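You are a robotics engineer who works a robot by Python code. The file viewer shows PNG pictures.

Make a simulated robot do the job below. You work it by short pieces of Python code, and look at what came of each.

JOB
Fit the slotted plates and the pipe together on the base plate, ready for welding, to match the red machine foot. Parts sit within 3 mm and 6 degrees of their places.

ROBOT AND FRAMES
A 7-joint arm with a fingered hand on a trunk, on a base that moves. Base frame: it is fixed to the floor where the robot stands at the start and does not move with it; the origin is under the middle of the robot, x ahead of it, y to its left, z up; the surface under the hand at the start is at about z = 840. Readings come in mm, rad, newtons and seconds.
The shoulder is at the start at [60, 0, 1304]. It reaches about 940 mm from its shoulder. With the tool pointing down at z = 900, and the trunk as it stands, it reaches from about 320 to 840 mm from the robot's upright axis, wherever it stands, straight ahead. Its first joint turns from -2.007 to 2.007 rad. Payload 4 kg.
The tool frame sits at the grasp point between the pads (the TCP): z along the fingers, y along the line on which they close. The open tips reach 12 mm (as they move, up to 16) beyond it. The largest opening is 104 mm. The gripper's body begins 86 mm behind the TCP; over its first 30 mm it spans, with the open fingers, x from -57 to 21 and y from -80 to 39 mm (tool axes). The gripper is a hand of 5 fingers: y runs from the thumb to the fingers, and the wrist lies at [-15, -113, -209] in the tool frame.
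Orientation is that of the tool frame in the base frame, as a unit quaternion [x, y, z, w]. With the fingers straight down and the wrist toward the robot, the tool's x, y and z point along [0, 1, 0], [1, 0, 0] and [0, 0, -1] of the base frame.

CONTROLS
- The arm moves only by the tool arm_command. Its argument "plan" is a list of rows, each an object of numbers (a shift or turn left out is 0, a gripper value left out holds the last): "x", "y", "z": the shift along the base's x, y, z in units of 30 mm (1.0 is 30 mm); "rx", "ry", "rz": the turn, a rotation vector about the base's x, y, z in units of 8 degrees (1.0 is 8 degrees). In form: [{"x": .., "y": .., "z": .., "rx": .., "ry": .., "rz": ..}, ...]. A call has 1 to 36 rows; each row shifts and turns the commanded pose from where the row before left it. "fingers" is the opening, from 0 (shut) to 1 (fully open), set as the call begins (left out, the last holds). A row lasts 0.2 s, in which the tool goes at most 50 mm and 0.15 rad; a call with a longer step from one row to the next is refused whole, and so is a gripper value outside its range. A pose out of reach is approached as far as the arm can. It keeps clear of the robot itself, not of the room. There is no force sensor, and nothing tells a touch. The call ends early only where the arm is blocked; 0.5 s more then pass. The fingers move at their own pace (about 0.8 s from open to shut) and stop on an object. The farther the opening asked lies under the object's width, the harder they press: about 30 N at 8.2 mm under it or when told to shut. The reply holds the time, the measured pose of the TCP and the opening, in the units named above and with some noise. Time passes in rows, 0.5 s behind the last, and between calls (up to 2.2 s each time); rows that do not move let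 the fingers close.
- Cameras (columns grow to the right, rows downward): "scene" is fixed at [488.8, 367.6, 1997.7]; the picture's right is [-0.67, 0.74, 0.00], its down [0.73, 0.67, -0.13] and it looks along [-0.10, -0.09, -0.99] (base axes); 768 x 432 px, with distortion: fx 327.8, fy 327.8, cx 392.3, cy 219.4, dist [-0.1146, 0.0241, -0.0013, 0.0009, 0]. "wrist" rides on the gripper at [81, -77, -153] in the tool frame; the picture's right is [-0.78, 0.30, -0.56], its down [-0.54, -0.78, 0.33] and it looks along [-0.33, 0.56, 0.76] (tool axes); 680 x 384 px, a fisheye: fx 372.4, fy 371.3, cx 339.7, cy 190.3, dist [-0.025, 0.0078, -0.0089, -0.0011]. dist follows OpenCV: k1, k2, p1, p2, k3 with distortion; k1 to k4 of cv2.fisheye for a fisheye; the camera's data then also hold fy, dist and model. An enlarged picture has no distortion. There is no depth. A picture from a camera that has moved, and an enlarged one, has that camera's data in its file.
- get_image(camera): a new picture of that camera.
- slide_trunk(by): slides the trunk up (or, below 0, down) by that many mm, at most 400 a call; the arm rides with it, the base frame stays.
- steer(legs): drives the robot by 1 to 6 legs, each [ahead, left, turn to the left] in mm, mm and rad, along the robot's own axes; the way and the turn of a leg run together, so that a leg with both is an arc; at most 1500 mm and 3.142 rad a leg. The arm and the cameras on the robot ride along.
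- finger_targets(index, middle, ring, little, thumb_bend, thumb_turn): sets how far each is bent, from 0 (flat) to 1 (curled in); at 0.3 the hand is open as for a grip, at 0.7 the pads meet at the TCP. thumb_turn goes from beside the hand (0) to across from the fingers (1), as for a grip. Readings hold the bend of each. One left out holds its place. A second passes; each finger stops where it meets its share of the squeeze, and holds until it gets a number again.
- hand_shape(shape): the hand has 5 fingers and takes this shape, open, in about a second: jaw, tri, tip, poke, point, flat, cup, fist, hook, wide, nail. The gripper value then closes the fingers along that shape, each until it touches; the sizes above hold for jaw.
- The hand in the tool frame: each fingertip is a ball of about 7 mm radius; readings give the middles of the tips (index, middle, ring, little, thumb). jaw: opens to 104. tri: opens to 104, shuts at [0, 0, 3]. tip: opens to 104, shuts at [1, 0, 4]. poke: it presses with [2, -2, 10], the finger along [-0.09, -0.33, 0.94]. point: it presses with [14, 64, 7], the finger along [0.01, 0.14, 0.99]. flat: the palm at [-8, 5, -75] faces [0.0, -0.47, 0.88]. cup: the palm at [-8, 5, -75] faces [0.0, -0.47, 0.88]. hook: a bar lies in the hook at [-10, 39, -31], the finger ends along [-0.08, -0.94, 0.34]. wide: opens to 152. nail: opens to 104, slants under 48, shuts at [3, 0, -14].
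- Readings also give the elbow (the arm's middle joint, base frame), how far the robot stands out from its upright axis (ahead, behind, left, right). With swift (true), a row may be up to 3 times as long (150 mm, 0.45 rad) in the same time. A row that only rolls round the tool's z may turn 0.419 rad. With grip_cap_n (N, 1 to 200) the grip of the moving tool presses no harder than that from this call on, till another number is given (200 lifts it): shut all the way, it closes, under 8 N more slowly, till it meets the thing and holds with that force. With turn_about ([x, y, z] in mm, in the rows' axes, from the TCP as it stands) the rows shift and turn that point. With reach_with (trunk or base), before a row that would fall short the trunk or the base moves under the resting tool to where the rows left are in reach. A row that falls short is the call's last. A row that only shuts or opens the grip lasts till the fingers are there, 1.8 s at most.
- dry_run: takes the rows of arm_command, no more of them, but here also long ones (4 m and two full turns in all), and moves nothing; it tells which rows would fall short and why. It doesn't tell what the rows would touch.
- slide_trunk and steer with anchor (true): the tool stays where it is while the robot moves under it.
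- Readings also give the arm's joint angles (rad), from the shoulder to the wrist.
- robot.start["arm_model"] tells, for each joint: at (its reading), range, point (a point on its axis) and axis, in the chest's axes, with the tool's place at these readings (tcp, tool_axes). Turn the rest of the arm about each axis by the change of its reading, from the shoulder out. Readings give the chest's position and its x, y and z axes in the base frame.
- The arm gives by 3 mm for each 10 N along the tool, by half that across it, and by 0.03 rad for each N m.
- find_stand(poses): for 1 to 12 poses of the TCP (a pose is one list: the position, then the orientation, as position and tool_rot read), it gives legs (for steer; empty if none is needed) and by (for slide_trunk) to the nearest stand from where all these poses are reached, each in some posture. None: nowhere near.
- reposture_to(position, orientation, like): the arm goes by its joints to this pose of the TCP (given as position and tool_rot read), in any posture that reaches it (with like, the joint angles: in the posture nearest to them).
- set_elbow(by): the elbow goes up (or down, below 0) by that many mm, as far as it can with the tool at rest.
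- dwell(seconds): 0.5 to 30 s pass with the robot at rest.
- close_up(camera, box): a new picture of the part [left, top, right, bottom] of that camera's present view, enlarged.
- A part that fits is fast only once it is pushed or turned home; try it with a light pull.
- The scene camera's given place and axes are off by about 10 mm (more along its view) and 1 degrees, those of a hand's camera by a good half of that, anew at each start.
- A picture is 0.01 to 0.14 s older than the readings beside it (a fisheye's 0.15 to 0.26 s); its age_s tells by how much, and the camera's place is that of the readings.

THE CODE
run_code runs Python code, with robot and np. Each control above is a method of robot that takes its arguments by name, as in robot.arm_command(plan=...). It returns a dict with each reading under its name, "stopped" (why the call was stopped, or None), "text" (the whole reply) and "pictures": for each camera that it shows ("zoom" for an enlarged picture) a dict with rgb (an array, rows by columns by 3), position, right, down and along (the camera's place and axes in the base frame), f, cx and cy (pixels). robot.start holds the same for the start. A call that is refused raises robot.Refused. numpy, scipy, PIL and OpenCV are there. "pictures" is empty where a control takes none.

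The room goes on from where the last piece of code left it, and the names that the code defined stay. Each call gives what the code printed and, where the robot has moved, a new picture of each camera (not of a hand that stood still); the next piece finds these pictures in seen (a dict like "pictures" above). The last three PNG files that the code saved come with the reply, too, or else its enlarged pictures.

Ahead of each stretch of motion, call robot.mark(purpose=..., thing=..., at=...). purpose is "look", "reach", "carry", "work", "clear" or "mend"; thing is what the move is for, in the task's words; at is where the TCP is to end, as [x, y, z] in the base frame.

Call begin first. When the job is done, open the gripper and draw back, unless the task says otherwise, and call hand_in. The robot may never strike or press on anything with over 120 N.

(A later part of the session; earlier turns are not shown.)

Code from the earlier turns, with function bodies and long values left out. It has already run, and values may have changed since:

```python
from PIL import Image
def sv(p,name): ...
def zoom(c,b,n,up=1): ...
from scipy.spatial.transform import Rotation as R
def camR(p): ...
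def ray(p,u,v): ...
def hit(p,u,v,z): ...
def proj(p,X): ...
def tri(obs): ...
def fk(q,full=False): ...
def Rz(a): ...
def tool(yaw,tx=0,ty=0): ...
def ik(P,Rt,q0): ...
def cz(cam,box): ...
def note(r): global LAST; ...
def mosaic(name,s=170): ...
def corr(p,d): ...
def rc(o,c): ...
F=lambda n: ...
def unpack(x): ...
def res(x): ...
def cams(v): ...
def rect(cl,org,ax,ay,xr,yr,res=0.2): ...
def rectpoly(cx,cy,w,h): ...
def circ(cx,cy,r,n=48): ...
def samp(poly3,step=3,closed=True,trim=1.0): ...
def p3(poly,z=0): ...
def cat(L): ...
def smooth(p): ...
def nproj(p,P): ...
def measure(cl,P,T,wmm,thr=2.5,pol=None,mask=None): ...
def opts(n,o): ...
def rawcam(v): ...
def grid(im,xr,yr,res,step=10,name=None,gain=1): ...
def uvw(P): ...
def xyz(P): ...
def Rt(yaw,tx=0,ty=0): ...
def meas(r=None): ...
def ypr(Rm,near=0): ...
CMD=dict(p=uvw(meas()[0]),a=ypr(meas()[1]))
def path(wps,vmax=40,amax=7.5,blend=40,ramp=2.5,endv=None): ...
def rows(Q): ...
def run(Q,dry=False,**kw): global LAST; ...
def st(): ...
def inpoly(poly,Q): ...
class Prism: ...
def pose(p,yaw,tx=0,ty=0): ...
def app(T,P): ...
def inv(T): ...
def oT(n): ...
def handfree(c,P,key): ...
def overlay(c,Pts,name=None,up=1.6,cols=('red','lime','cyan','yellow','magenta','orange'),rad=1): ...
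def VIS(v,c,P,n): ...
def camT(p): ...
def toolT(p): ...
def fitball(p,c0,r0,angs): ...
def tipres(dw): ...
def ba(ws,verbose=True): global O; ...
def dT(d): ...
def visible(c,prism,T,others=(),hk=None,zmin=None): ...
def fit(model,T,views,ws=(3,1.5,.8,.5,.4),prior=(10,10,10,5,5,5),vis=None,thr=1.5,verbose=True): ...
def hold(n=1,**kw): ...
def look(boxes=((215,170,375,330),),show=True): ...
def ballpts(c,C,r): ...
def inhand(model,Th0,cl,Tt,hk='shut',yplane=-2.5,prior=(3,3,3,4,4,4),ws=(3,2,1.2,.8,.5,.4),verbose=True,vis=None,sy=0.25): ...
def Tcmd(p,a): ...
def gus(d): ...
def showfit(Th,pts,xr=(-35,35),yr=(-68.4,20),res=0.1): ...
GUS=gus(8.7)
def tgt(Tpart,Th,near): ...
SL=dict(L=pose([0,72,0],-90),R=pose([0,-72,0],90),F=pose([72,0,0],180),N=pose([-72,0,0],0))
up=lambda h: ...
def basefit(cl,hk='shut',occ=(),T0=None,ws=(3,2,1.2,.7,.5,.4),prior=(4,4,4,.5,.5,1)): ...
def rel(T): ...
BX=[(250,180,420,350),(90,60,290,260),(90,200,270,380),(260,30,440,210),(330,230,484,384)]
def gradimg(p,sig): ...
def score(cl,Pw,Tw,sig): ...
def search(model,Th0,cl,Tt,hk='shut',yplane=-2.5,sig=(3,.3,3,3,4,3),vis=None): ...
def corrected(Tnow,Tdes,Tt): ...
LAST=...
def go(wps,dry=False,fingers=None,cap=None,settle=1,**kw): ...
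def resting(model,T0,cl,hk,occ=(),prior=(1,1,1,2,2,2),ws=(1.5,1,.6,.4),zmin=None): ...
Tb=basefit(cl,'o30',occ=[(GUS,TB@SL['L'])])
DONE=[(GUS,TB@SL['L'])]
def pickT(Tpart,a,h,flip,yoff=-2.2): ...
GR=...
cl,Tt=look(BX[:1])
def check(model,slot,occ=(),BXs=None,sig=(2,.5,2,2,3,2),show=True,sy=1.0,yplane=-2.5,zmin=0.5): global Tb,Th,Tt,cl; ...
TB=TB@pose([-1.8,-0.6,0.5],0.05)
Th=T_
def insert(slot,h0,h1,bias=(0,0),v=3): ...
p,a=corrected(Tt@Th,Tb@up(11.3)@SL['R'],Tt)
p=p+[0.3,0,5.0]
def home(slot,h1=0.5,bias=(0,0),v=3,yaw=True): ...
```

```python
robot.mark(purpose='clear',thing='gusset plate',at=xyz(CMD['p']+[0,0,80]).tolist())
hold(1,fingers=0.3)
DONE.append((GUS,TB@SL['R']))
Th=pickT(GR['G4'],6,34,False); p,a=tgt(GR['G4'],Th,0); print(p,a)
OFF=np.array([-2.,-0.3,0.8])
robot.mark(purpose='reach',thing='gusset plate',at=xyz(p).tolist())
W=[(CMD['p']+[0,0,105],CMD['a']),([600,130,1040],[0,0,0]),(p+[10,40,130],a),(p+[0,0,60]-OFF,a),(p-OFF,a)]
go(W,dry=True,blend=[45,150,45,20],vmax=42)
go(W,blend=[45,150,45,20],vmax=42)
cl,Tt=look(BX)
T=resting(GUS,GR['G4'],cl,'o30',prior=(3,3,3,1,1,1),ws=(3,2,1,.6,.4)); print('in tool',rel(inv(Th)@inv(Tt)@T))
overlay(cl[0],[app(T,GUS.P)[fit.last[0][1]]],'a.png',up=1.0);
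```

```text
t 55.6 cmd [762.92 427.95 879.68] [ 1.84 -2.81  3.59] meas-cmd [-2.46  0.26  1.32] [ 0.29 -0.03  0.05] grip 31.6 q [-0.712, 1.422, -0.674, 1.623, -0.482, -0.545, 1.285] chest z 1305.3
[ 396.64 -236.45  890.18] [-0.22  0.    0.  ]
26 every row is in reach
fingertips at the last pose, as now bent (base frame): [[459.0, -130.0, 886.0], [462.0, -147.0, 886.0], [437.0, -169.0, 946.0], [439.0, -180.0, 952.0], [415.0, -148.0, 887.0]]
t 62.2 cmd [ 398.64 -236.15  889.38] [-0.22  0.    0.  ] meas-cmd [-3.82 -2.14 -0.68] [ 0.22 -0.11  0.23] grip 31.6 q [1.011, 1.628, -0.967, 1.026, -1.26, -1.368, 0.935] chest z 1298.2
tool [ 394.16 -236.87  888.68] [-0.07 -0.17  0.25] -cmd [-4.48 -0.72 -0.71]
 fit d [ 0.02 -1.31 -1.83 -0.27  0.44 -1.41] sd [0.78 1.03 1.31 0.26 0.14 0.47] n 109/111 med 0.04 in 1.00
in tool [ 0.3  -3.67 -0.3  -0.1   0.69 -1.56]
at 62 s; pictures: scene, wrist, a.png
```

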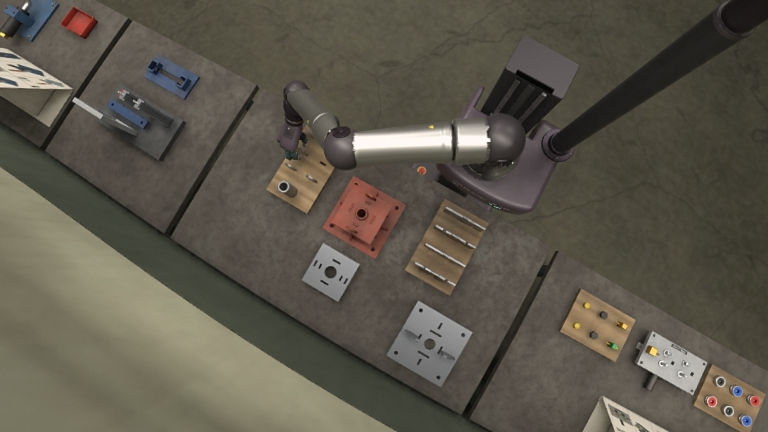

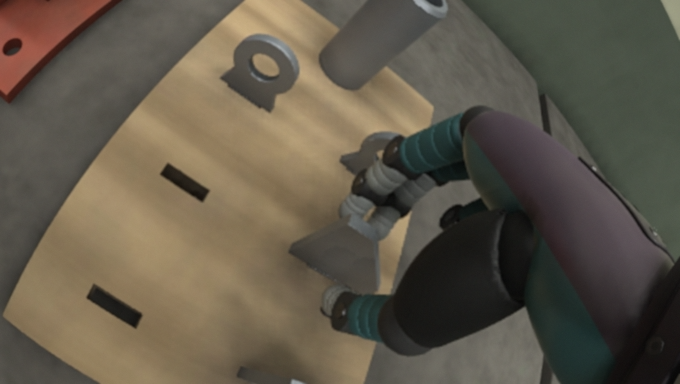

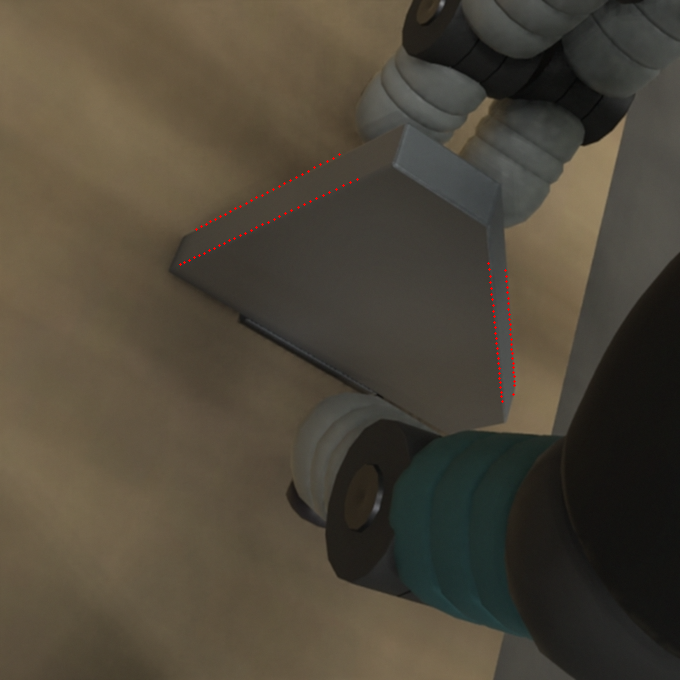

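```python
LUGV=look([(205,15,320,130),(300,0,460,110)])[0]
def grab(d,cap,n=3):
    p=CMD['p']+np.array(d,float); r=run(np.array([np.r_[p,CMD['a']]]*2),fingers=0.0,grip_cap_n=cap); r=hold(1); print(r['fingertips'],r['bend'])
grab([3.2,0,0.5],12)
robot.mark(purpose='carry',thing='gusset plate',at=xyz([828,494,882]).tolist())
r=go([(CMD['p']+[0,0,70],CMD['a'])],vmax=22,ramp=3,settle=0); print(r['fingertips'],r['bend'])
def held(model,sig=(3,.3,3,3,4,3),boxes=None,yplane=-2.3,sy=.3):
    global cl,Tt,Th
    cl,Tt=look(boxes or BX[:1]); Th=search(model,Th,cl,Tt,hk='thumb',sig=sig,yplane=yplane); Th=inhand(model,Th,cl,Tt,hk='thumb',ws=(.6,.5,.4,.3),sy=sy,yplane=yplane)
    overlay(cl[0],[inhand.pts],'a.png',up=1.0)
held(GUS)
p,a=tgt(TB@up(17)@SL['F'],Th,90); print(p,a)
W=[(CMD['p']+[30,35,85],CMD['a']+[3,0,0]),([640,170,1050],a*[.5,1,1]),(p+[-10,0,105],a),(p,a)]
go(W,dry=True,blend=[50,150,40],vmax=42)
```

```text
tool [ 394.16 -236.87  888.68] [-0.07 -0.17  0.25] -cmd [-4.48 -0.72 -0.71]
t 63.2 cmd [ 401.84 -236.15  889.88] [-0.22  0.    0.  ] meas-cmd [-2.48 -1.12  0.92] [ 0.13 -0.05  0.48] grip 8.1 q [1.0, 1.614, -0.97, 1.035, -1.265, -1.372, 0.944] chest z 1293.7
t 64.1 cmd [ 401.84 -236.15  889.88] [-0.22  0.    0.  ] meas-cmd [-2.48 -1.12  0.52] [ 0.22 -0.05  0.48] grip 2.3 q [1.0, 1.614, -0.97, 1.035, -1.265, -1.372, 0.944] chest z 1293.7
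[[8.8, 5.5, 4.0], [-8.0, 6.4, 4.7], [-25.3, -7.2, -60.4], [-35.8, -7.2, -67.4], [0.2, -10.4, 2.8]] [0.7, 0.7, 0.99, 1.0, 0.68, 1.0]
t 65.9 cmd [ 401.84 -236.15  959.88] [-0.22  0.    0.  ] meas-cmd [-3.12 -0.77  1.22] [ 0.13 -0.05  0.48] grip 3.0 q [0.955, 1.482, -1.018, 1.141, -1.325, -1.449, 0.97] chest z 1293.6
[[8.8, 5.5, 4.0], [-7.8, 5.9, 3.3], [-24.8, -4.2, -64.5], [-37.4, -4.3, -69.5], [-0.4, -10.3, 1.8]] [0.7, 0.7, 1.0, 1.0, 0.67, 1.0]
tool [ 400.44 -237.68  960.08] [ 0.01 -0.1   0.25] -cmd [-1.4  -1.53  0.2 ]
 search [ 2.36 -0.26  2.76  3.2   0.32 -1.43] score 0.95
 inhand d [-0.51 -0.63 -0.9   0.45  0.13  0.76] sd [0.12 0.15 0.3  0.12 0.1  0.2 ] n 158/161 med 0.07 in 0.86 origin [-4.32 -3.32 32.09] plane [ 4.11  0.84 28.52]
[828.89 493.98 897.57] [89.66 -3.65  0.41]
27 every row is in reach
fingertips at the last pose, as now bent (base frame): [[687.0, 668.0, 895.0], [703.0, 672.0, 896.0], [724.0, 660.0, 963.0], [736.0, 663.0, 968.0], [699.0, 654.0, 896.0]]
at 66 s; pictures: scene, wrist, a.png
```

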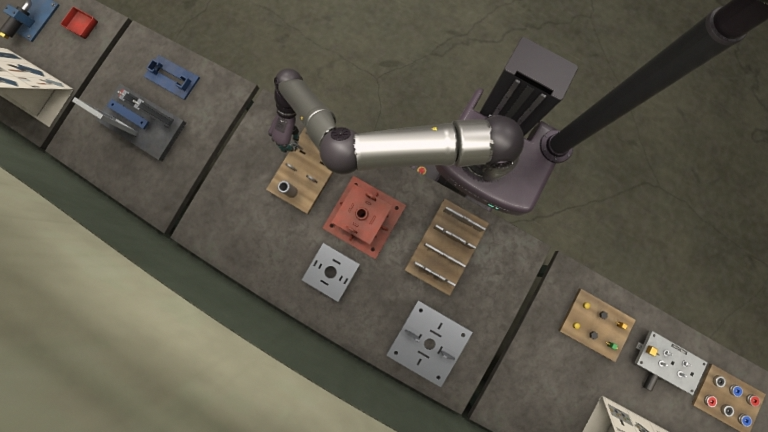

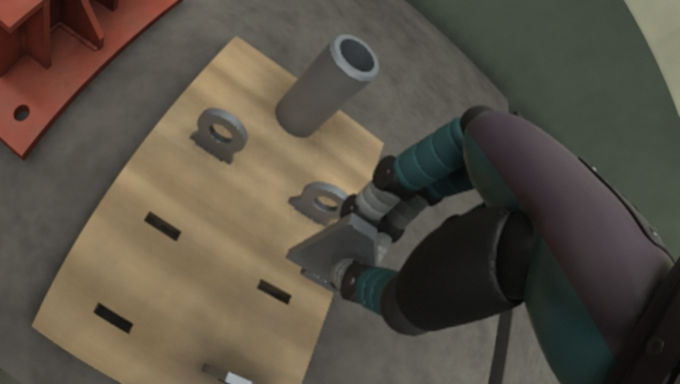

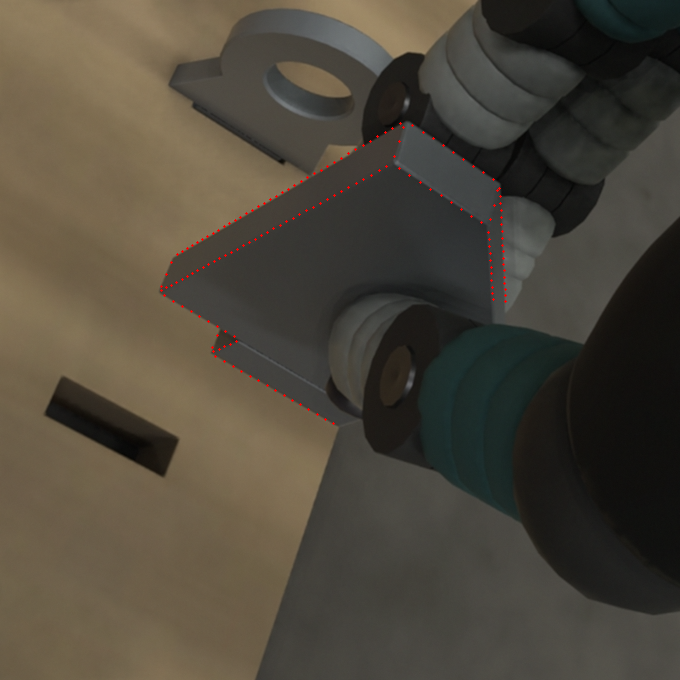

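```python
go(W,blend=[50,150,40],vmax=42)
e=check(GUS,SL['F'],DONE,sy=0.3,yplane=-2.2)
```

```text
t 72.3 cmd [828.89 493.98 897.57] [89.66 -3.65  0.41] meas-cmd [-1.19  0.21  0.83] [ 0.22  0.04 -0.12] grip 3.1 q [-0.311, 1.627, -0.719, 0.682, -1.538, -1.286, 1.066] chest z 1301.4
tool [827.84 492.73 896.82] [89.84 -3.6   0.36] -cmd [-1.04 -1.25 -0.75]
 search [-0.27 -0.45  0.36 -0.04 -0.08 -0.11] score 0.97
 inhand d [-0.15  0.   -0.06  0.28  0.09 -0.02] sd [0.13 0.17 0.34 0.12 0.11 0.21] n 153/161 med 0.04 in 0.95 origin [-4.69 -3.59 31.77] plane [ 4.48  0.59 28.24]
 fit d [-0.9  -0.68 -0.07 -0.24  0.08  0.02] sd [0.03 0.05 0.09 0.04 0.05 0.04] n 288/465 med 0.07 in 0.98
part in slot frame [-0.26  0.98 16.71  0.05  0.14  0.02] tips [[8.8, 5.5, 4.0], [-7.8, 5.9, 3.3], [-0.4, -10.3, 1.8]]
at 72 s; pictures: scene, wrist, a.png
```

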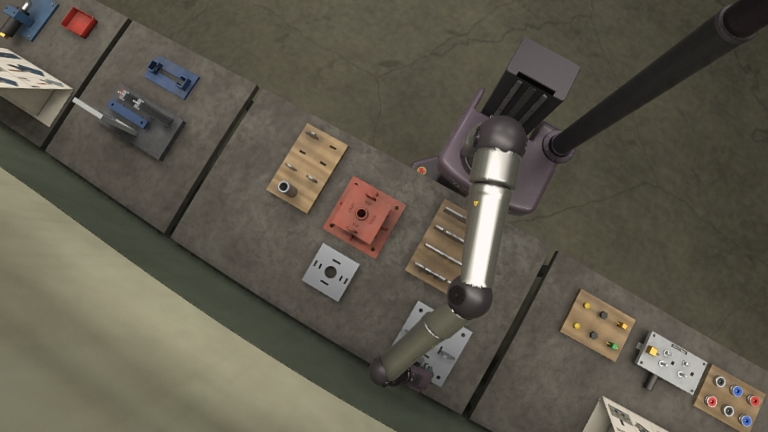

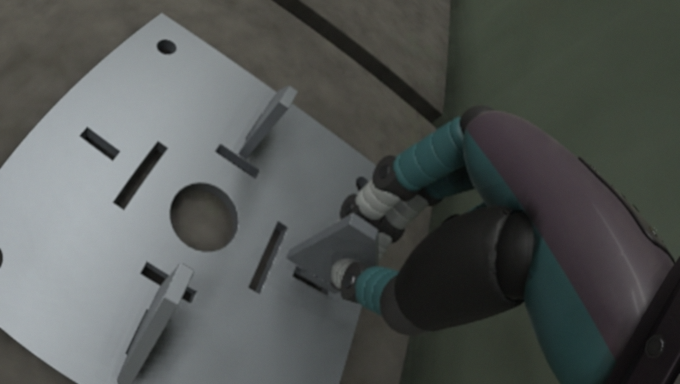

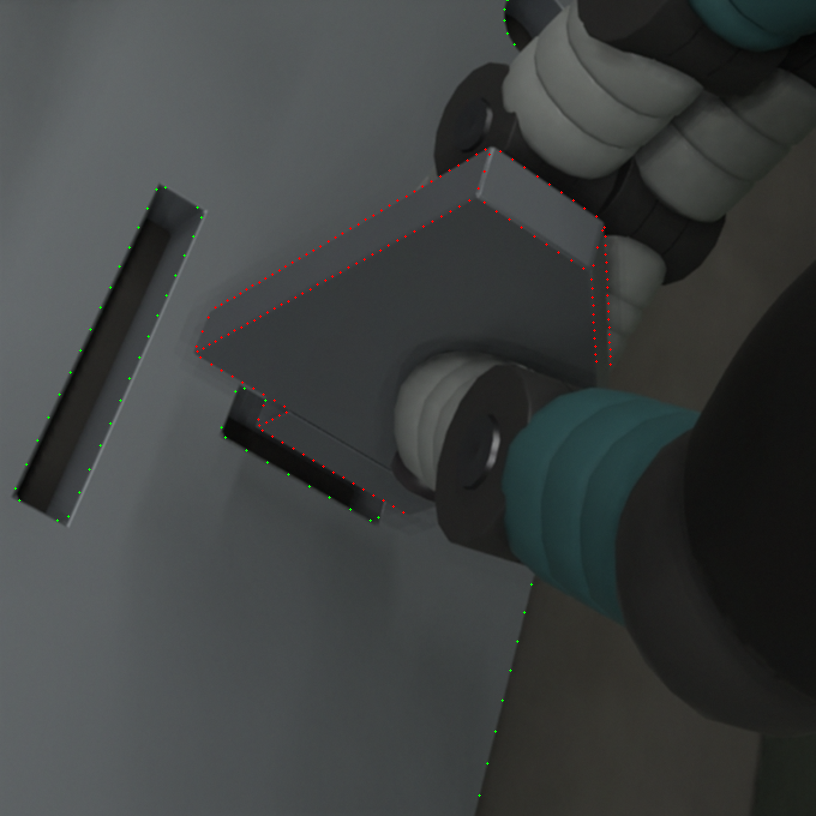

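```python
insert(SL['F'],13,7.8)
e=check(GUS,SL['F'],DONE,sy=0.3,yplane=-2.2)
```

```text
t 73.6 cmd [828.72 494.92 888.67] [89.64 -3.7   0.55] meas-cmd [-1.7  -0.98  1.83] [ 0.25 -0.16 -0.06] grip 3.1 q [-0.304, 1.646, -0.714, 0.663, -1.534, -1.283, 1.068] chest z 1301.4
tool [826.97 493.97 890.05] [89.87 -3.96  0.58] -cmd [-1.75 -0.95  1.39]
 search [ 0.14 -0.37  0.16 -0.19 -0.18 -0.12] score 0.98
 inhand d [-0.11 -0.02  0.38  0.02  0.27  0.25] sd [0.13 0.18 0.37 0.12 0.11 0.2 ] n 149/161 med 0.04 in 0.94 origin [-4.57 -3.66 31.24] plane [ 4.32  0.38 27.72]
 fit d [-0.45  0.54  0.35 -0.09  0.04  0.  ] sd [0.03 0.05 0.09 0.04 0.05 0.04] n 272/458 med 0.06 in 0.99
part in slot frame [ 1.31  0.82  9.99 -0.33 -0.04  0.21] tips [[8.8, 5.5, 4.0], [-7.8, 5.9, 3.3], [-0.4, -10.3, 1.8]]
at 74 s; pictures: scene, wrist, a.png
```

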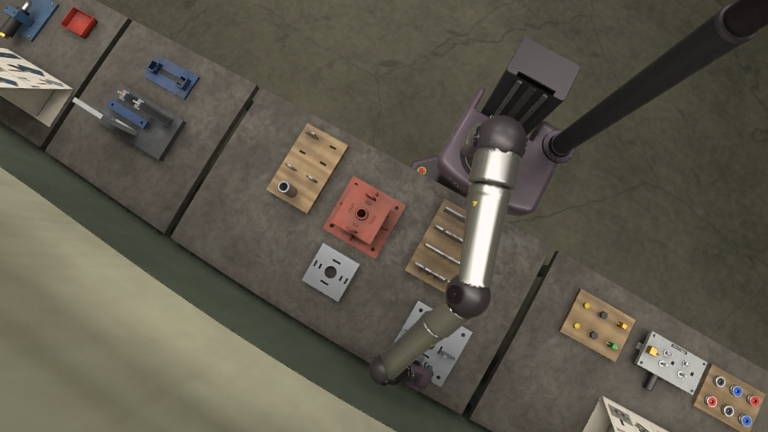

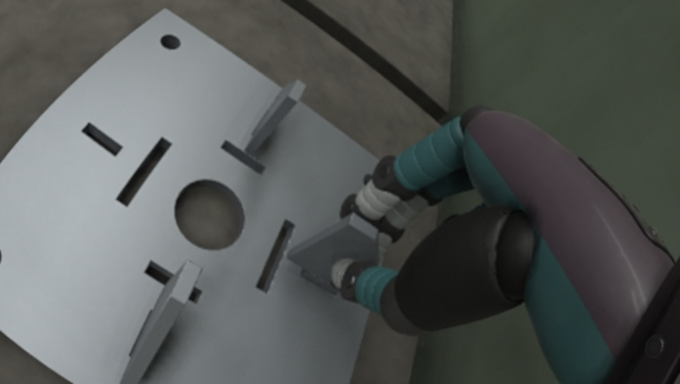

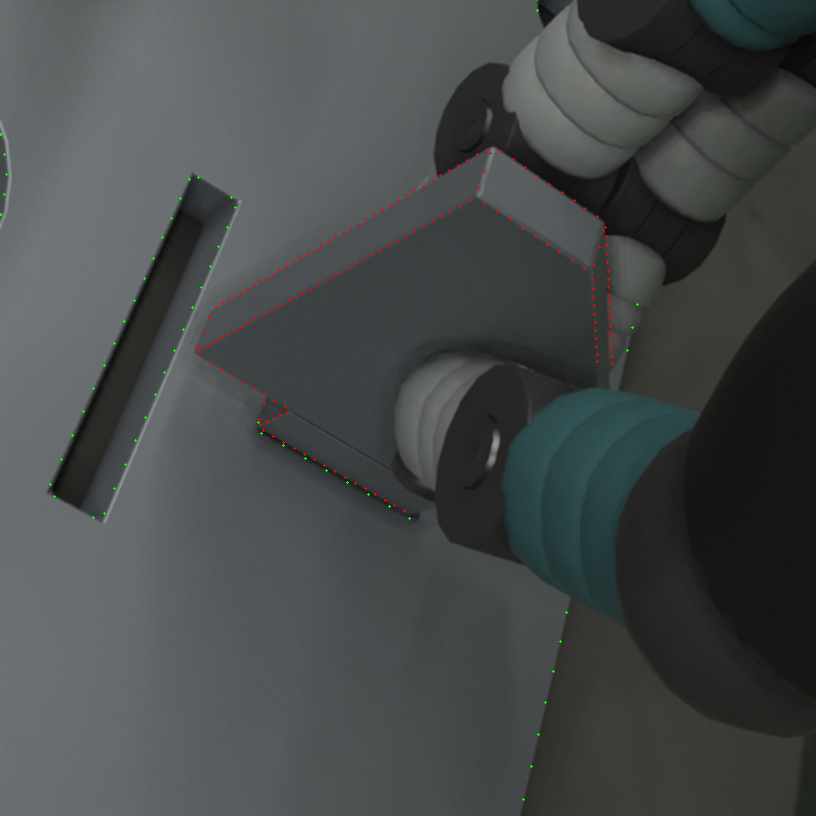

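```python
def nudge(slot,steps,v=2.5):
    M=(Tb@slot)[:3,:3]; W=[(CMD['p']+uvw(M@np.array(s_,float)),CMD['a']) for s_ in steps]; go(W,vmax=v,ramp=1.2,blend=0.4)
nudge(SL['F'],[(-1.1,-0.6,0),(-1.2,-0.7,-4),(-1.7,-0.7,-8.5)])
e=check(GUS,SL['F'],DONE,sy=0.3,yplane=-2.2)
```

```text
t 74.9 cmd [830.42 495.58 880.16] [89.64 -3.7   0.55] meas-cmd [-0.45 -0.36  7.04] [ 0.25 -0.26 -0.18] grip 4.0 q [-0.291, 1.665, -0.716, 0.621, -1.534, -1.279, 1.087] chest z 1302.8
tool [829.92 495.43 886.97] [89.81 -4.09  0.34] -cmd [-0.5  -0.15  6.81]
 search [-0.59 -0.58  1.27  1.48 -5.92 -0.07] score 0.93
 inhand d [ 0.02 -0.18  0.21 -0.17 -0.02  0.33] sd [0.16 0.17 0.3  0.13 0.13 0.33] n 141/149 med 0.04 in 0.94 origin [-2.26 -3.91 30.06] plane [ 4.77  0.62 26.17]
 fit d [-0.7   1.21  0.11 -0.09 -0.   -0.07] sd [0.03 0.06 0.1  0.04 0.06 0.04] n 262/459 med 0.06 in 0.98
part in slot frame [ 0.28  0.17  8.28  0.85 -5.79  0.48] tips [[9.4, 5.6, 3.0], [-7.8, 5.9, 3.3], [-0.4, -10.3, 1.8]]
at 75 s; pictures: scene, wrist, a.png
```

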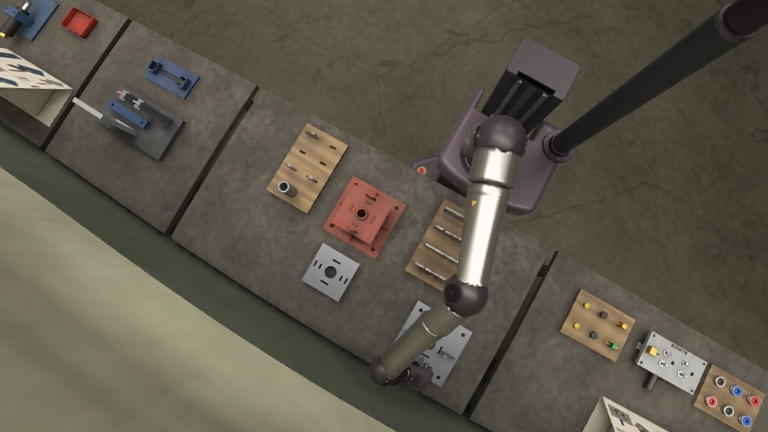

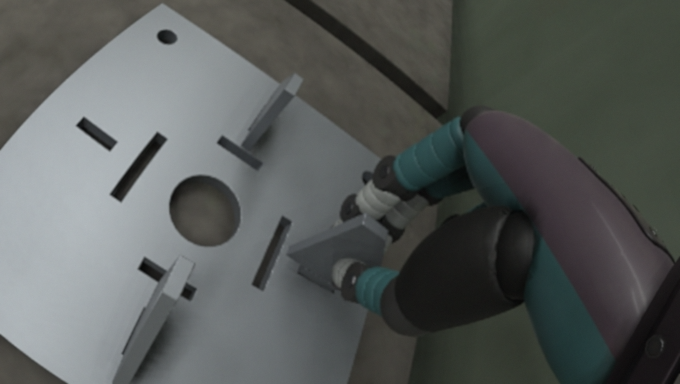

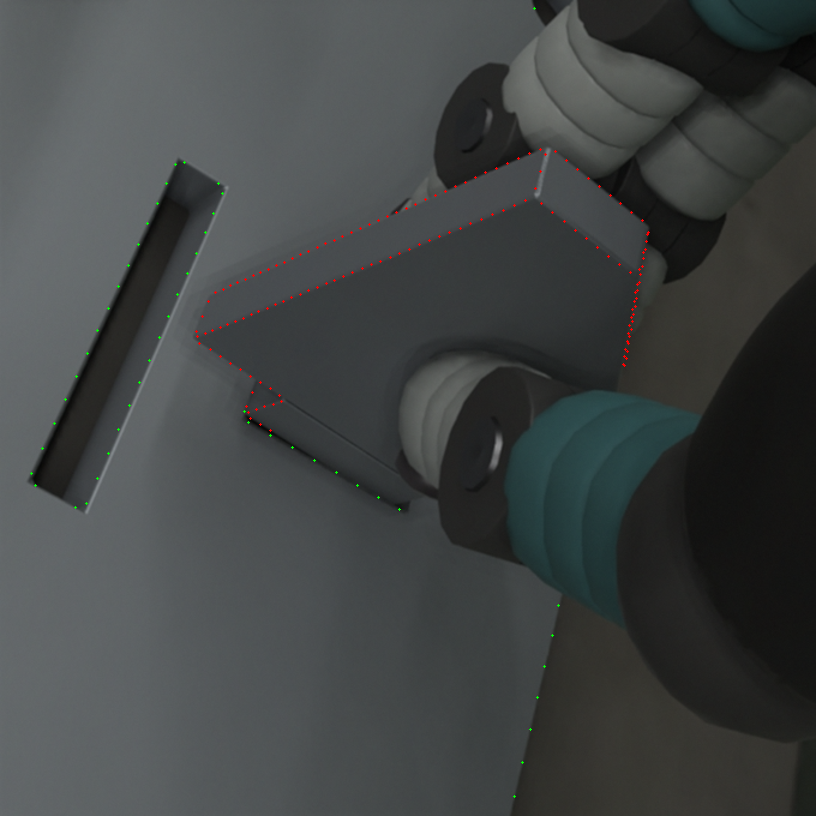

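```python
robot.mark(purpose='mend',thing='gusset plate',at=xyz([829,494,882]).tolist())
LOG=[]
def log():
    T=inv(Tb)@Tt; C=inv(TB)@Tcmd(CMD['p'],CMD['a']); d=np.r_[T[:3,3]-C[:3,3],np.degrees(R.from_matrix(T[:3,:3]@C[:3,:3].T).as_rotvec())]
    LOG.append((CMD['p'].copy(),CMD['a'].copy(),d,LAST['joint angles'])); print('true-cmd (base axes)',d); return d
log()
nudge(SL['F'],[(0,0,6.6),(-1.3,0,6.8)],v=4)
e=check(GUS,SL['F'],DONE,sy=0.3,yplane=-2.2); log();
```

```text
true-cmd (base axes) [ 0.2  -1.34  6.7   0.47 -0.21  0.23]
t 75.8 cmd [831.72 495.56 886.96] [89.64 -3.7   0.55] meas-cmd [-2.08 -0.47  0.14] [ 0.25 -0.16 -0.06] grip 3.9 q [-0.297, 1.658, -0.716, 0.635, -1.536, -1.281, 1.084] chest z 1301.3
tool [829.19 494.2  887.99] [89.83 -3.88  0.46] -cmd [-2.54 -1.36  1.02]
 search [ 0.14 -0.42  0.19 -0.7   0.39  0.17] score 0.97
 inhand d [ 0.12  0.22 -0.16  0.35 -0.32 -0.25] sd [0.15 0.14 0.27 0.1  0.1  0.23] n 152/157 med 0.04 in 0.90 origin [-2.19 -3.98 29.99] plane [ 4.66  0.38 26.12]
 fit d [-0.99  0.06  1.11 -0.2   0.04  0.  ] sd [0.03 0.06 0.1  0.04 0.06 0.04] n 260/457 med 0.07 in 0.99
part in slot frame [ 0.85  0.57  8.42  0.61 -5.79  0.34] tips [[8.4, 6.2, 3.1], [-7.8, 5.9, 3.3], [-0.4, -10.3, 1.8]]
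true-cmd (base axes) [-1.55 -1.6  -0.03  0.37 -0.13  0.19]
at 76 s; pictures: scene, wrist, a.png
```

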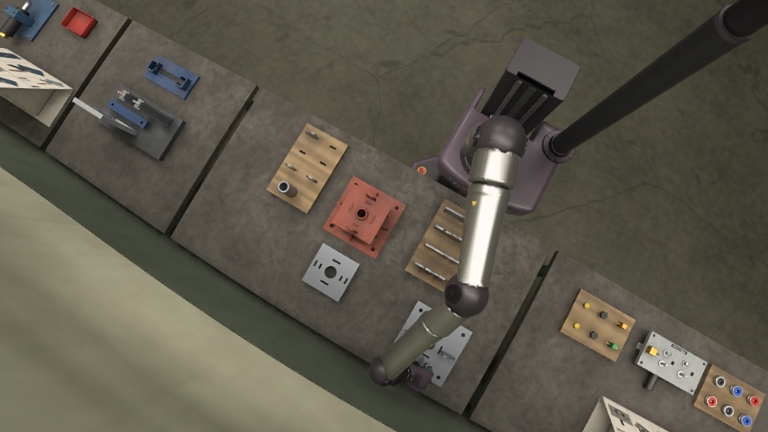

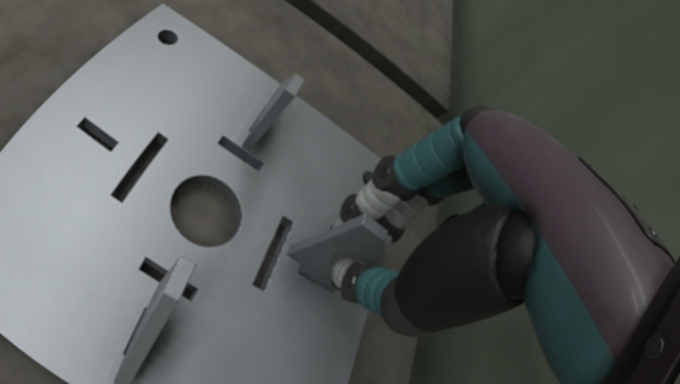

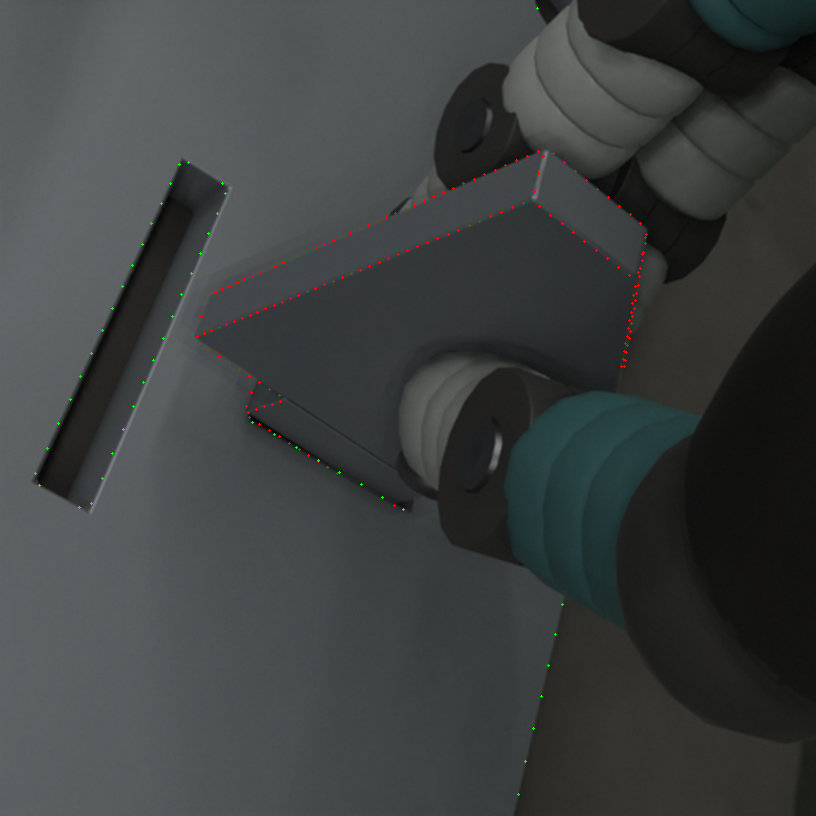

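```python
def via(slot,poses,v=2.5,am=2,settle=1,blend=0.4):
    W=[corrected(Tt@Th,Tb@slot@dT(np.array(q,float)),Tt) for q in poses]; go(W,vmax=v,amax=am,ramp=1.2,blend=blend,settle=settle)
via(SL['F'],[(0.3,0.3,9.4,0.3,-5.8,0),(-1.7,0.1,9.2,0.3,-5.8,0),(-1.6,0,8.2,0,-5.0,0),(-0.8,0,6.5,0,0,0)])
e=check(GUS,SL['F'],DONE,sy=0.3,yplane=-2.2); log();
```

```text
t 77.3 cmd [830.34 495.85 884.71] [89.51 -4.24 -5.26] meas-cmd [-1.87 -1.83  1.19] [0.15 0.03 0.53] grip 3.9 q [-0.34, 1.607, -0.688, 0.789, -1.478, -1.21, 0.916] chest z 1301.5
tool [828.87 493.98 884.61] [89.61 -4.27 -4.86] -cmd [-1.48 -1.86 -0.1 ]
 search [ 0.12 -0.52 -0.74 -0.41  0.11 -0.52] score 0.95
 inhand d [ 1.19  1.28  0.07  1.18 -1.18  0.17] sd [0.15 0.17 0.26 0.14 0.14 0.38] n 136/141 med 0.05 in 0.98 origin [-0.86 -5.   30.45] plane [ 3.89 -0.23 26.73]
 fit d [-0.18  0.31 -0.46 -0.03 -0.17 -0.02] sd [0.03 0.07 0.11 0.04 0.06 0.04] n 235/445 med 0.05 in 0.96
part in slot frame [ 0.45  1.75  5.98  1.06 -1.77 -0.4 ] tips [[8.4, 6.2, 3.1], [-7.8, 5.9, 3.3], [-0.4, -10.3, 1.8]]
true-cmd (base axes) [-1.15 -2.2   0.15  0.07  0.57  0.15]
at 77 s; pictures: scene, wrist, a.png
```

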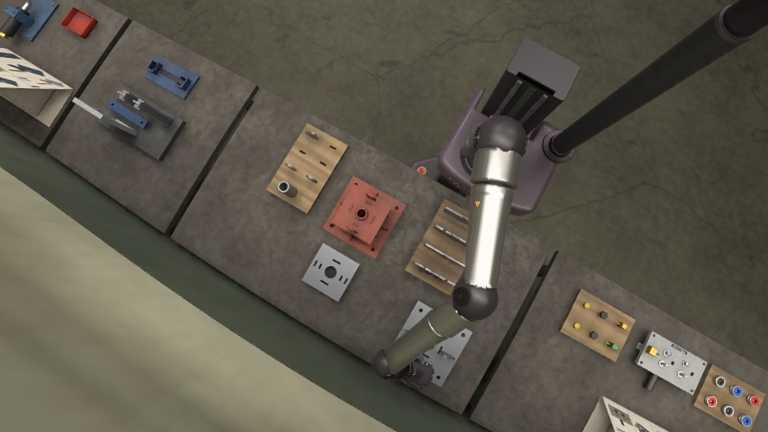

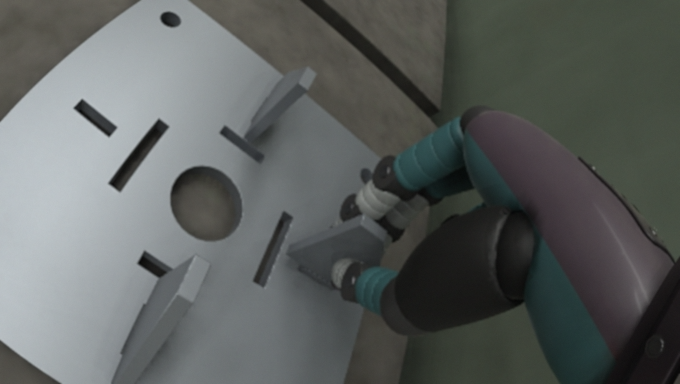

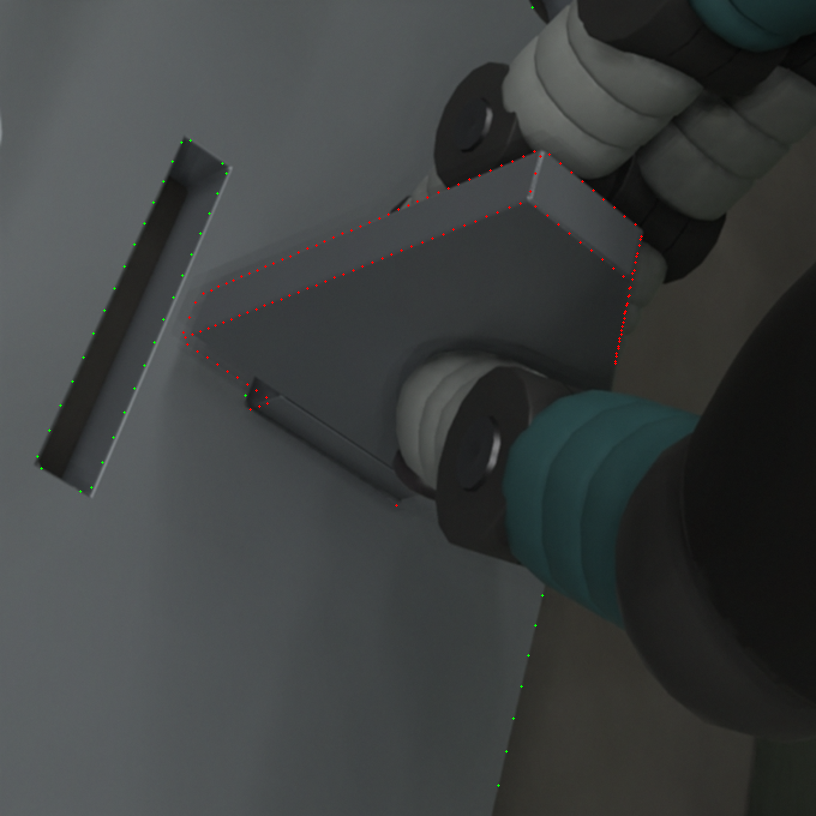

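```python
robot.mark(purpose='carry',thing='gusset plate',at=xyz([829,494,879]).tolist())
nudge(SL['F'],[(0,-0.4,-3),(-0.3,-0.5,-6.2)])
e=check(GUS,SL['F'],DONE,sy=0.3,yplane=-2.2); log();
```

```text
t 78.3 cmd [830.67 496.34 878.51] [89.51 -4.24 -5.26] meas-cmd [-2.94 -1.54  1.59] [0.26 0.04 0.52] grip 3.9 q [-0.337, 1.621, -0.686, 0.775, -1.475, -1.204, 0.918] chest z 1301.5
tool [827.39 494.73 879.44] [89.68 -4.28 -4.87] -cmd [-3.28 -1.6   0.92]
 search [-0.28 -0.15 -0.23  0.11  0.42 -1.27] score 0.97
 inhand d [ 0.49  0.4  -0.07  0.22 -0.5  -0.08] sd [0.16 0.16 0.27 0.13 0.13 0.38] n 129/137 med 0.06 in 0.97 origin [-0.8  -5.18 30.7 ] plane [ 3.92 -0.13 26.99]
 fit d [-1.53  0.45 -0.86 -0.09  0.07 -0.01] sd [0.03 0.07 0.1  0.04 0.06 0.04] n 237/449 med 0.06 in 0.95
part in slot frame [ 0.63  1.32  1.25  1.33 -1.59 -1.69] tips [[7.9, 6.7, 3.1], [-7.8, 5.9, 3.3], [0.9, -10.3, 2.2]]
true-cmd (base axes) [-1.76 -2.15  1.87  0.14  0.32  0.2 ]
at 78 s; pictures: scene, wrist, a.png
```

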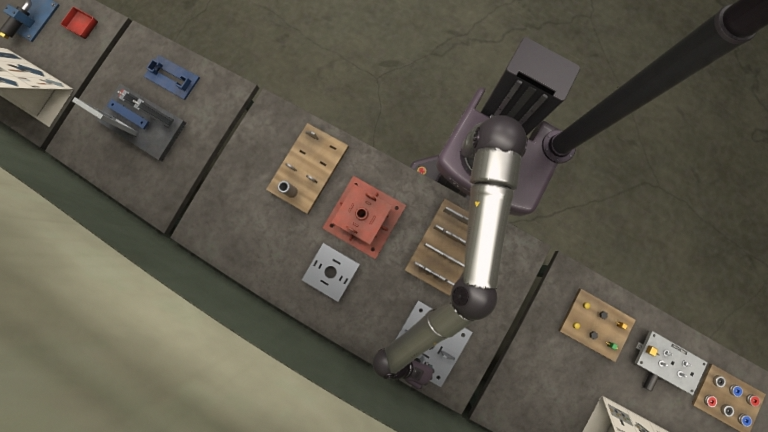

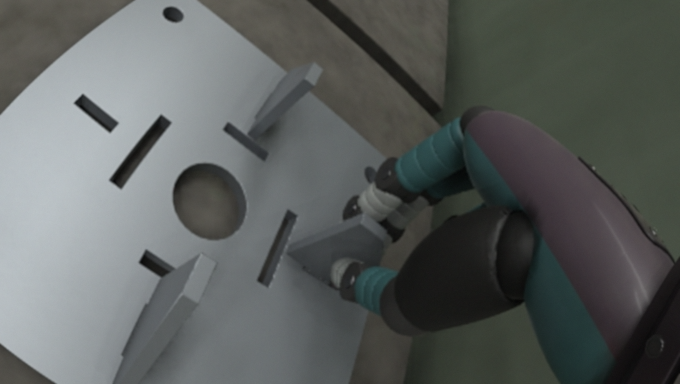

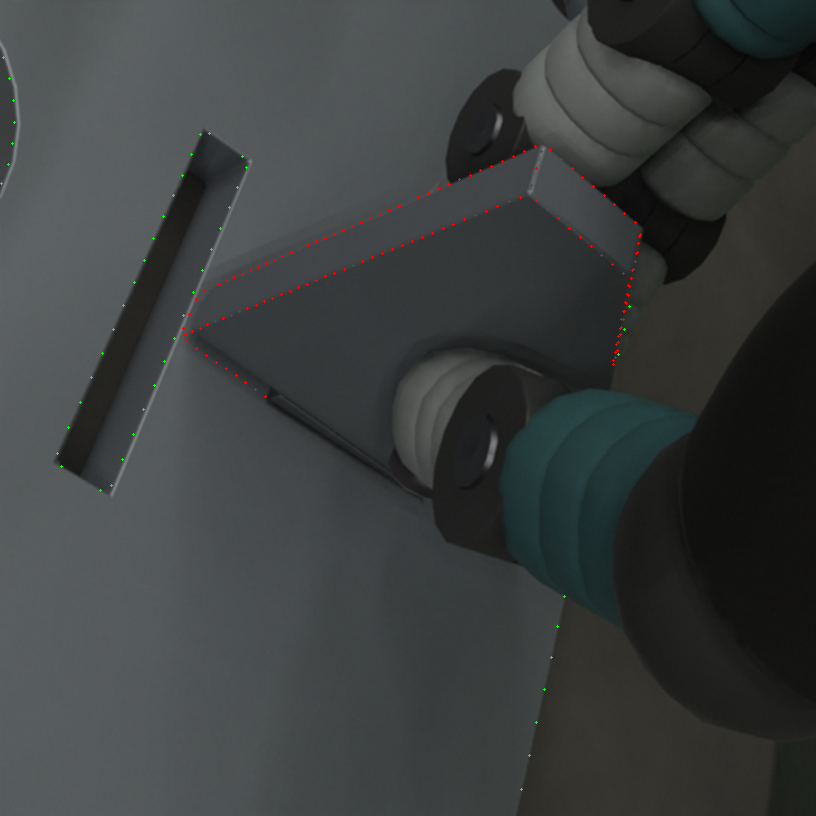

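```python
nudge(SL['F'],[(-0.4,0,-1.0)],v=2)
robot.mark(purpose='clear',thing='gusset plate',at=xyz(CMD['p']+[0,0,80]).tolist())
hold(1,fingers=0.3)
cl,Tt=look(BX); Tb=basefit(cl,'o30',occ=DONE+[(GUS,TB@SL['F'])]); T=resting(GUS,Tb@SL['F'],cl,'thumb',prior=(1,1,.3,2,.5,2)); print('seated',rel(inv(Tb@SL['F'])@T))
A=overlay(cl[0],[app(T,GUS.P)[fit.last[0][1]]],up=1.0)
DONE.append((GUS,TB@SL['F']))
Th=pickT(GR['G2'],6,34,False); p,a=tgt(GR['G2'],Th,0); print(p,a)
OFF=np.array([-4.,-0.6,0])
robot.mark(purpose='reach',thing='gusset plate',at=xyz(p).tolist())
W=[(CMD['p']+[-8,0,105],CMD['a']),([620,130,1040],[45,0,0]),(p+[15,40,130],a+[4,0,0]),(p+[0,0,60]-OFF,a),(p-OFF,a)]
go(W,dry=True,blend=[45,150,45,20],vmax=42)
go(W,blend=[45,150,45,20],vmax=42)
cl,Tt=look(BX)
T=resting(GUS,GR['G2'],cl,'thumb',prior=(3,3,3,1,1,1),ws=(3,2,1,.6,.4)); print('in tool',rel(inv(Th)@inv(Tt)@T))
Image.fromarray(np.hstack([A,overlay(cl[0],[app(T,GUS.P)[fit.last[0][1]]],up=1.0)])).save('a.png')
```

```text
t 78.8 cmd [831.07 496.33 877.51] [89.51 -4.24 -5.26] meas-cmd [-3.47 -1.19  2.29] [0.15 0.04 0.41] grip 3.9 q [-0.337, 1.623, -0.684, 0.771, -1.475, -1.203, 0.92] chest z 1302.4
t 80.3 cmd [831.07 496.33 877.51] [89.51 -4.24 -5.26] meas-cmd [-3.21  0.39 -0.01] [0.15 0.04 0.41] grip 33.2 q [-0.335, 1.627, -0.684, 0.77, -1.475, -1.201, 0.918] chest z 1302.2
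tool [828.17 494.96 878.16] [89.64 -4.24 -4.92] -cmd [-2.9  -1.37  0.65]
 fit d [-0.72  0.02  1.16 -0.13  0.03 -0.06] sd [0.03 0.07 0.11 0.05 0.07 0.04] n 225/435 med 0.06 in 0.96
 fit d [-0.34  0.08  0.08  0.07 -0.04 -1.53] sd [0.18 0.22 0.24 0.14 0.15 0.49] n 131/139 med 0.04 in 0.89
seated [-0.34  0.08  0.08  0.07 -0.04 -1.53]
[ 326.44 -236.17  890.18] [-0.22  0.    0.  ]
29 every row is in reach
fingertips at the last pose, as now bent (base frame): [[392.0, -145.0, 887.0], [396.0, -160.0, 887.0], [371.0, -184.0, 947.0], [372.0, -195.0, 953.0], [348.0, -163.0, 889.0]]
t 87.3 cmd [ 330.44 -235.57  890.18] [-0.22  0.    0.  ] meas-cmd [-3.48 -0.37  2.32] [ 0.54 -0.09  0.07] grip 33.2 q [1.117, 1.611, -0.951, 1.061, -1.318, -1.419, 0.826] chest z 1300.0
tool [ 328.29 -235.49  892.49] [ 0.32 -0.09  0.02] -cmd [-2.15  0.08  2.31]
 fit d [ 0.91 -2.24  1.72 -0.22  0.25 -1.11] sd [0.27 0.32 0.56 0.17 0.2  0.51] n 107/133 med 0.07 in 0.96
in tool [ 0.23 -0.29 -0.58 -0.13  0.27 -1.66]
at 87 s; pictures: scene, wrist, a.png
```

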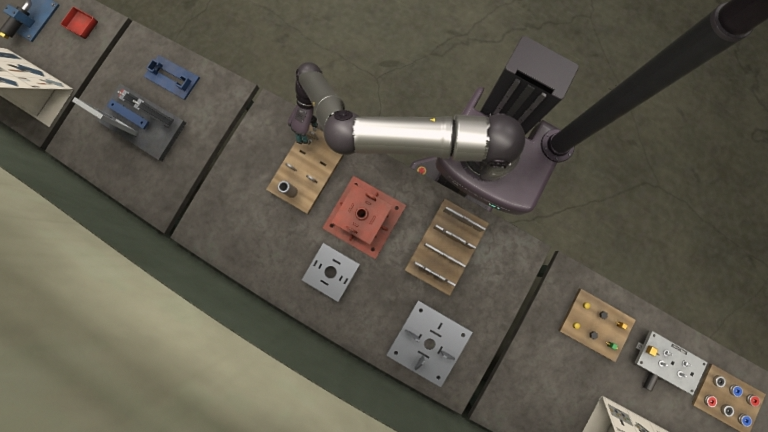

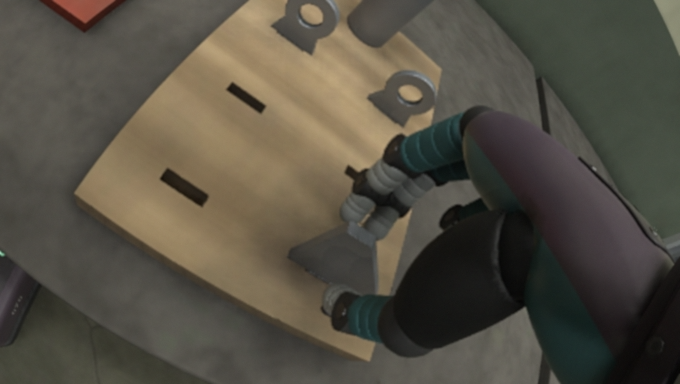

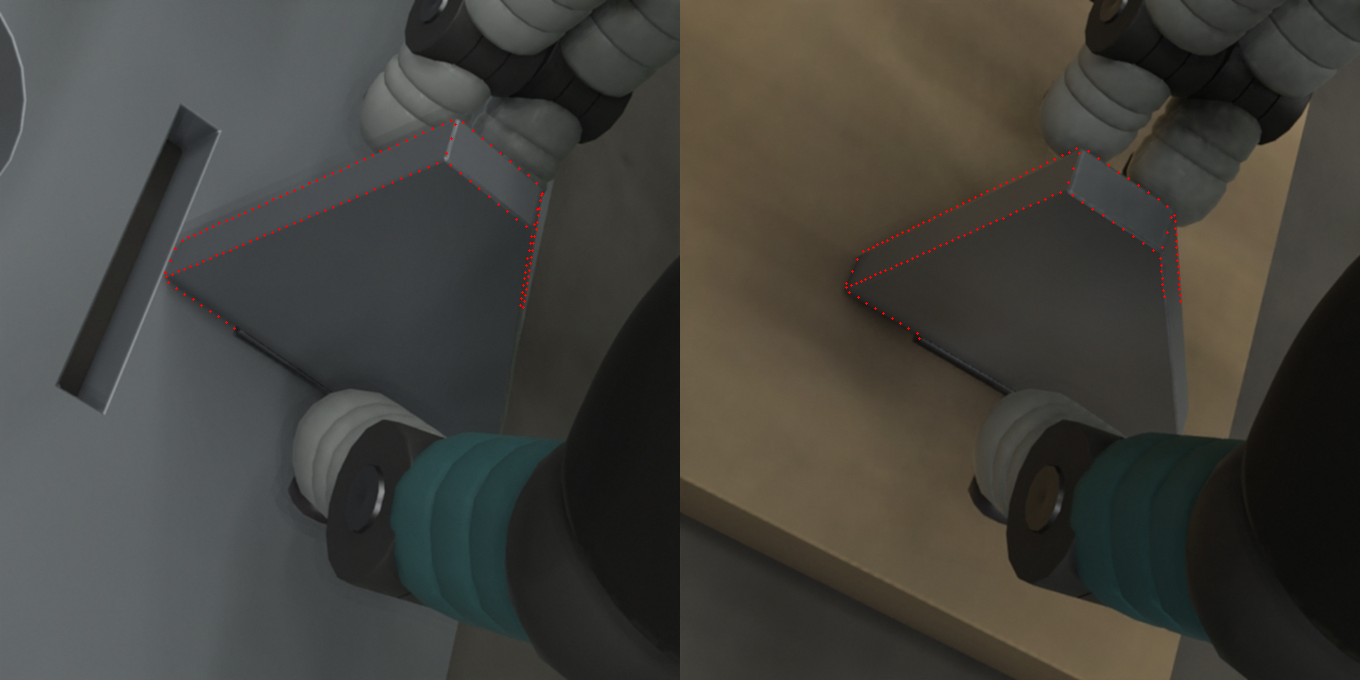

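```python
r=hold(1,fingers=0.0,grip_cap_n=12); print(r['fingertips'])
robot.mark(purpose='carry',thing='gusset plate',at=xyz([695,494,882]).tolist())
r=go([(CMD['p']+[0,0,70],CMD['a'])],vmax=22,ramp=3,settle=0); print(r['fingertips'],r['bend'])
held(GUS)
p,a=tgt(TB@up(17)@SL['N'],Th,-90); print(p,a)
W=[(CMD['p']+[30,35,85],CMD['a']+[-3,0,0]),([590,170,1050],a*[.55,1,1]),(p+[-5,0,105],a),(p-[-1.5,0,1],a)]
go(W,dry=True,blend=[50,150,40],vmax=42)
```

```text
t 89.0 cmd [ 330.44 -235.57  890.18] [-0.22  0.    0.  ] meas-cmd [-3.45 -0.27  1.92] [ 0.54 -0.09  0.07] grip 1.6 q [1.117, 1.611, -0.951, 1.061, -1.318, -1.417, 0.826] chest z 1300.0
[[8.5, 5.1, 4.0], [-8.9, 5.9, 4.3], [-24.8, -6.9, -58.5], [-36.0, -8.0, -65.0], [0.0, -9.5, 3.5]]
t 90.7 cmd [ 330.44 -235.57  960.18] [-0.22  0.    0.  ] meas-cmd [-2.92  0.73 -0.58] [0.54 0.   0.  ] grip 0.1 q [1.072, 1.478, -1.0, 1.169, -1.375, -1.494, 0.846] chest z 1300.0
[[9.3, 5.0, 3.9], [-8.9, 5.9, 4.3], [-25.0, -3.8, -65.6], [-37.0, -4.8, -70.9], [0.0, -9.5, 3.5]] [0.69, 0.7, 1.0, 1.0, 0.68, 1.0]
tool [ 328.19 -235.03  960.84] [ 0.21 -0.03  0.07] -cmd [-2.25  0.54  0.66]
 search [-0.36 -0.04  0.56  3.41  1.73 -0.36] score 0.99
 inhand d [-0.06 -0.35 -0.34  0.42 -0.16  1.11] sd [0.13 0.15 0.3  0.1  0.09 0.21] n 156/157 med 0.09 in 0.96 origin [-7.34 -3.77 33.55] plane [ 6.52  0.45 30.17]
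[695.36 493.5  899.23] [-91.74  -3.83   1.57]
26 every row is in reach
fingertips at the last pose, as now bent (base frame): [[578.0, 631.0, 895.0], [561.0, 626.0, 895.0], [540.0, 637.0, 964.0], [528.0, 636.0, 969.0], [566.0, 644.0, 896.0]]
at 91 s; pictures: scene, wrist, a.png
```

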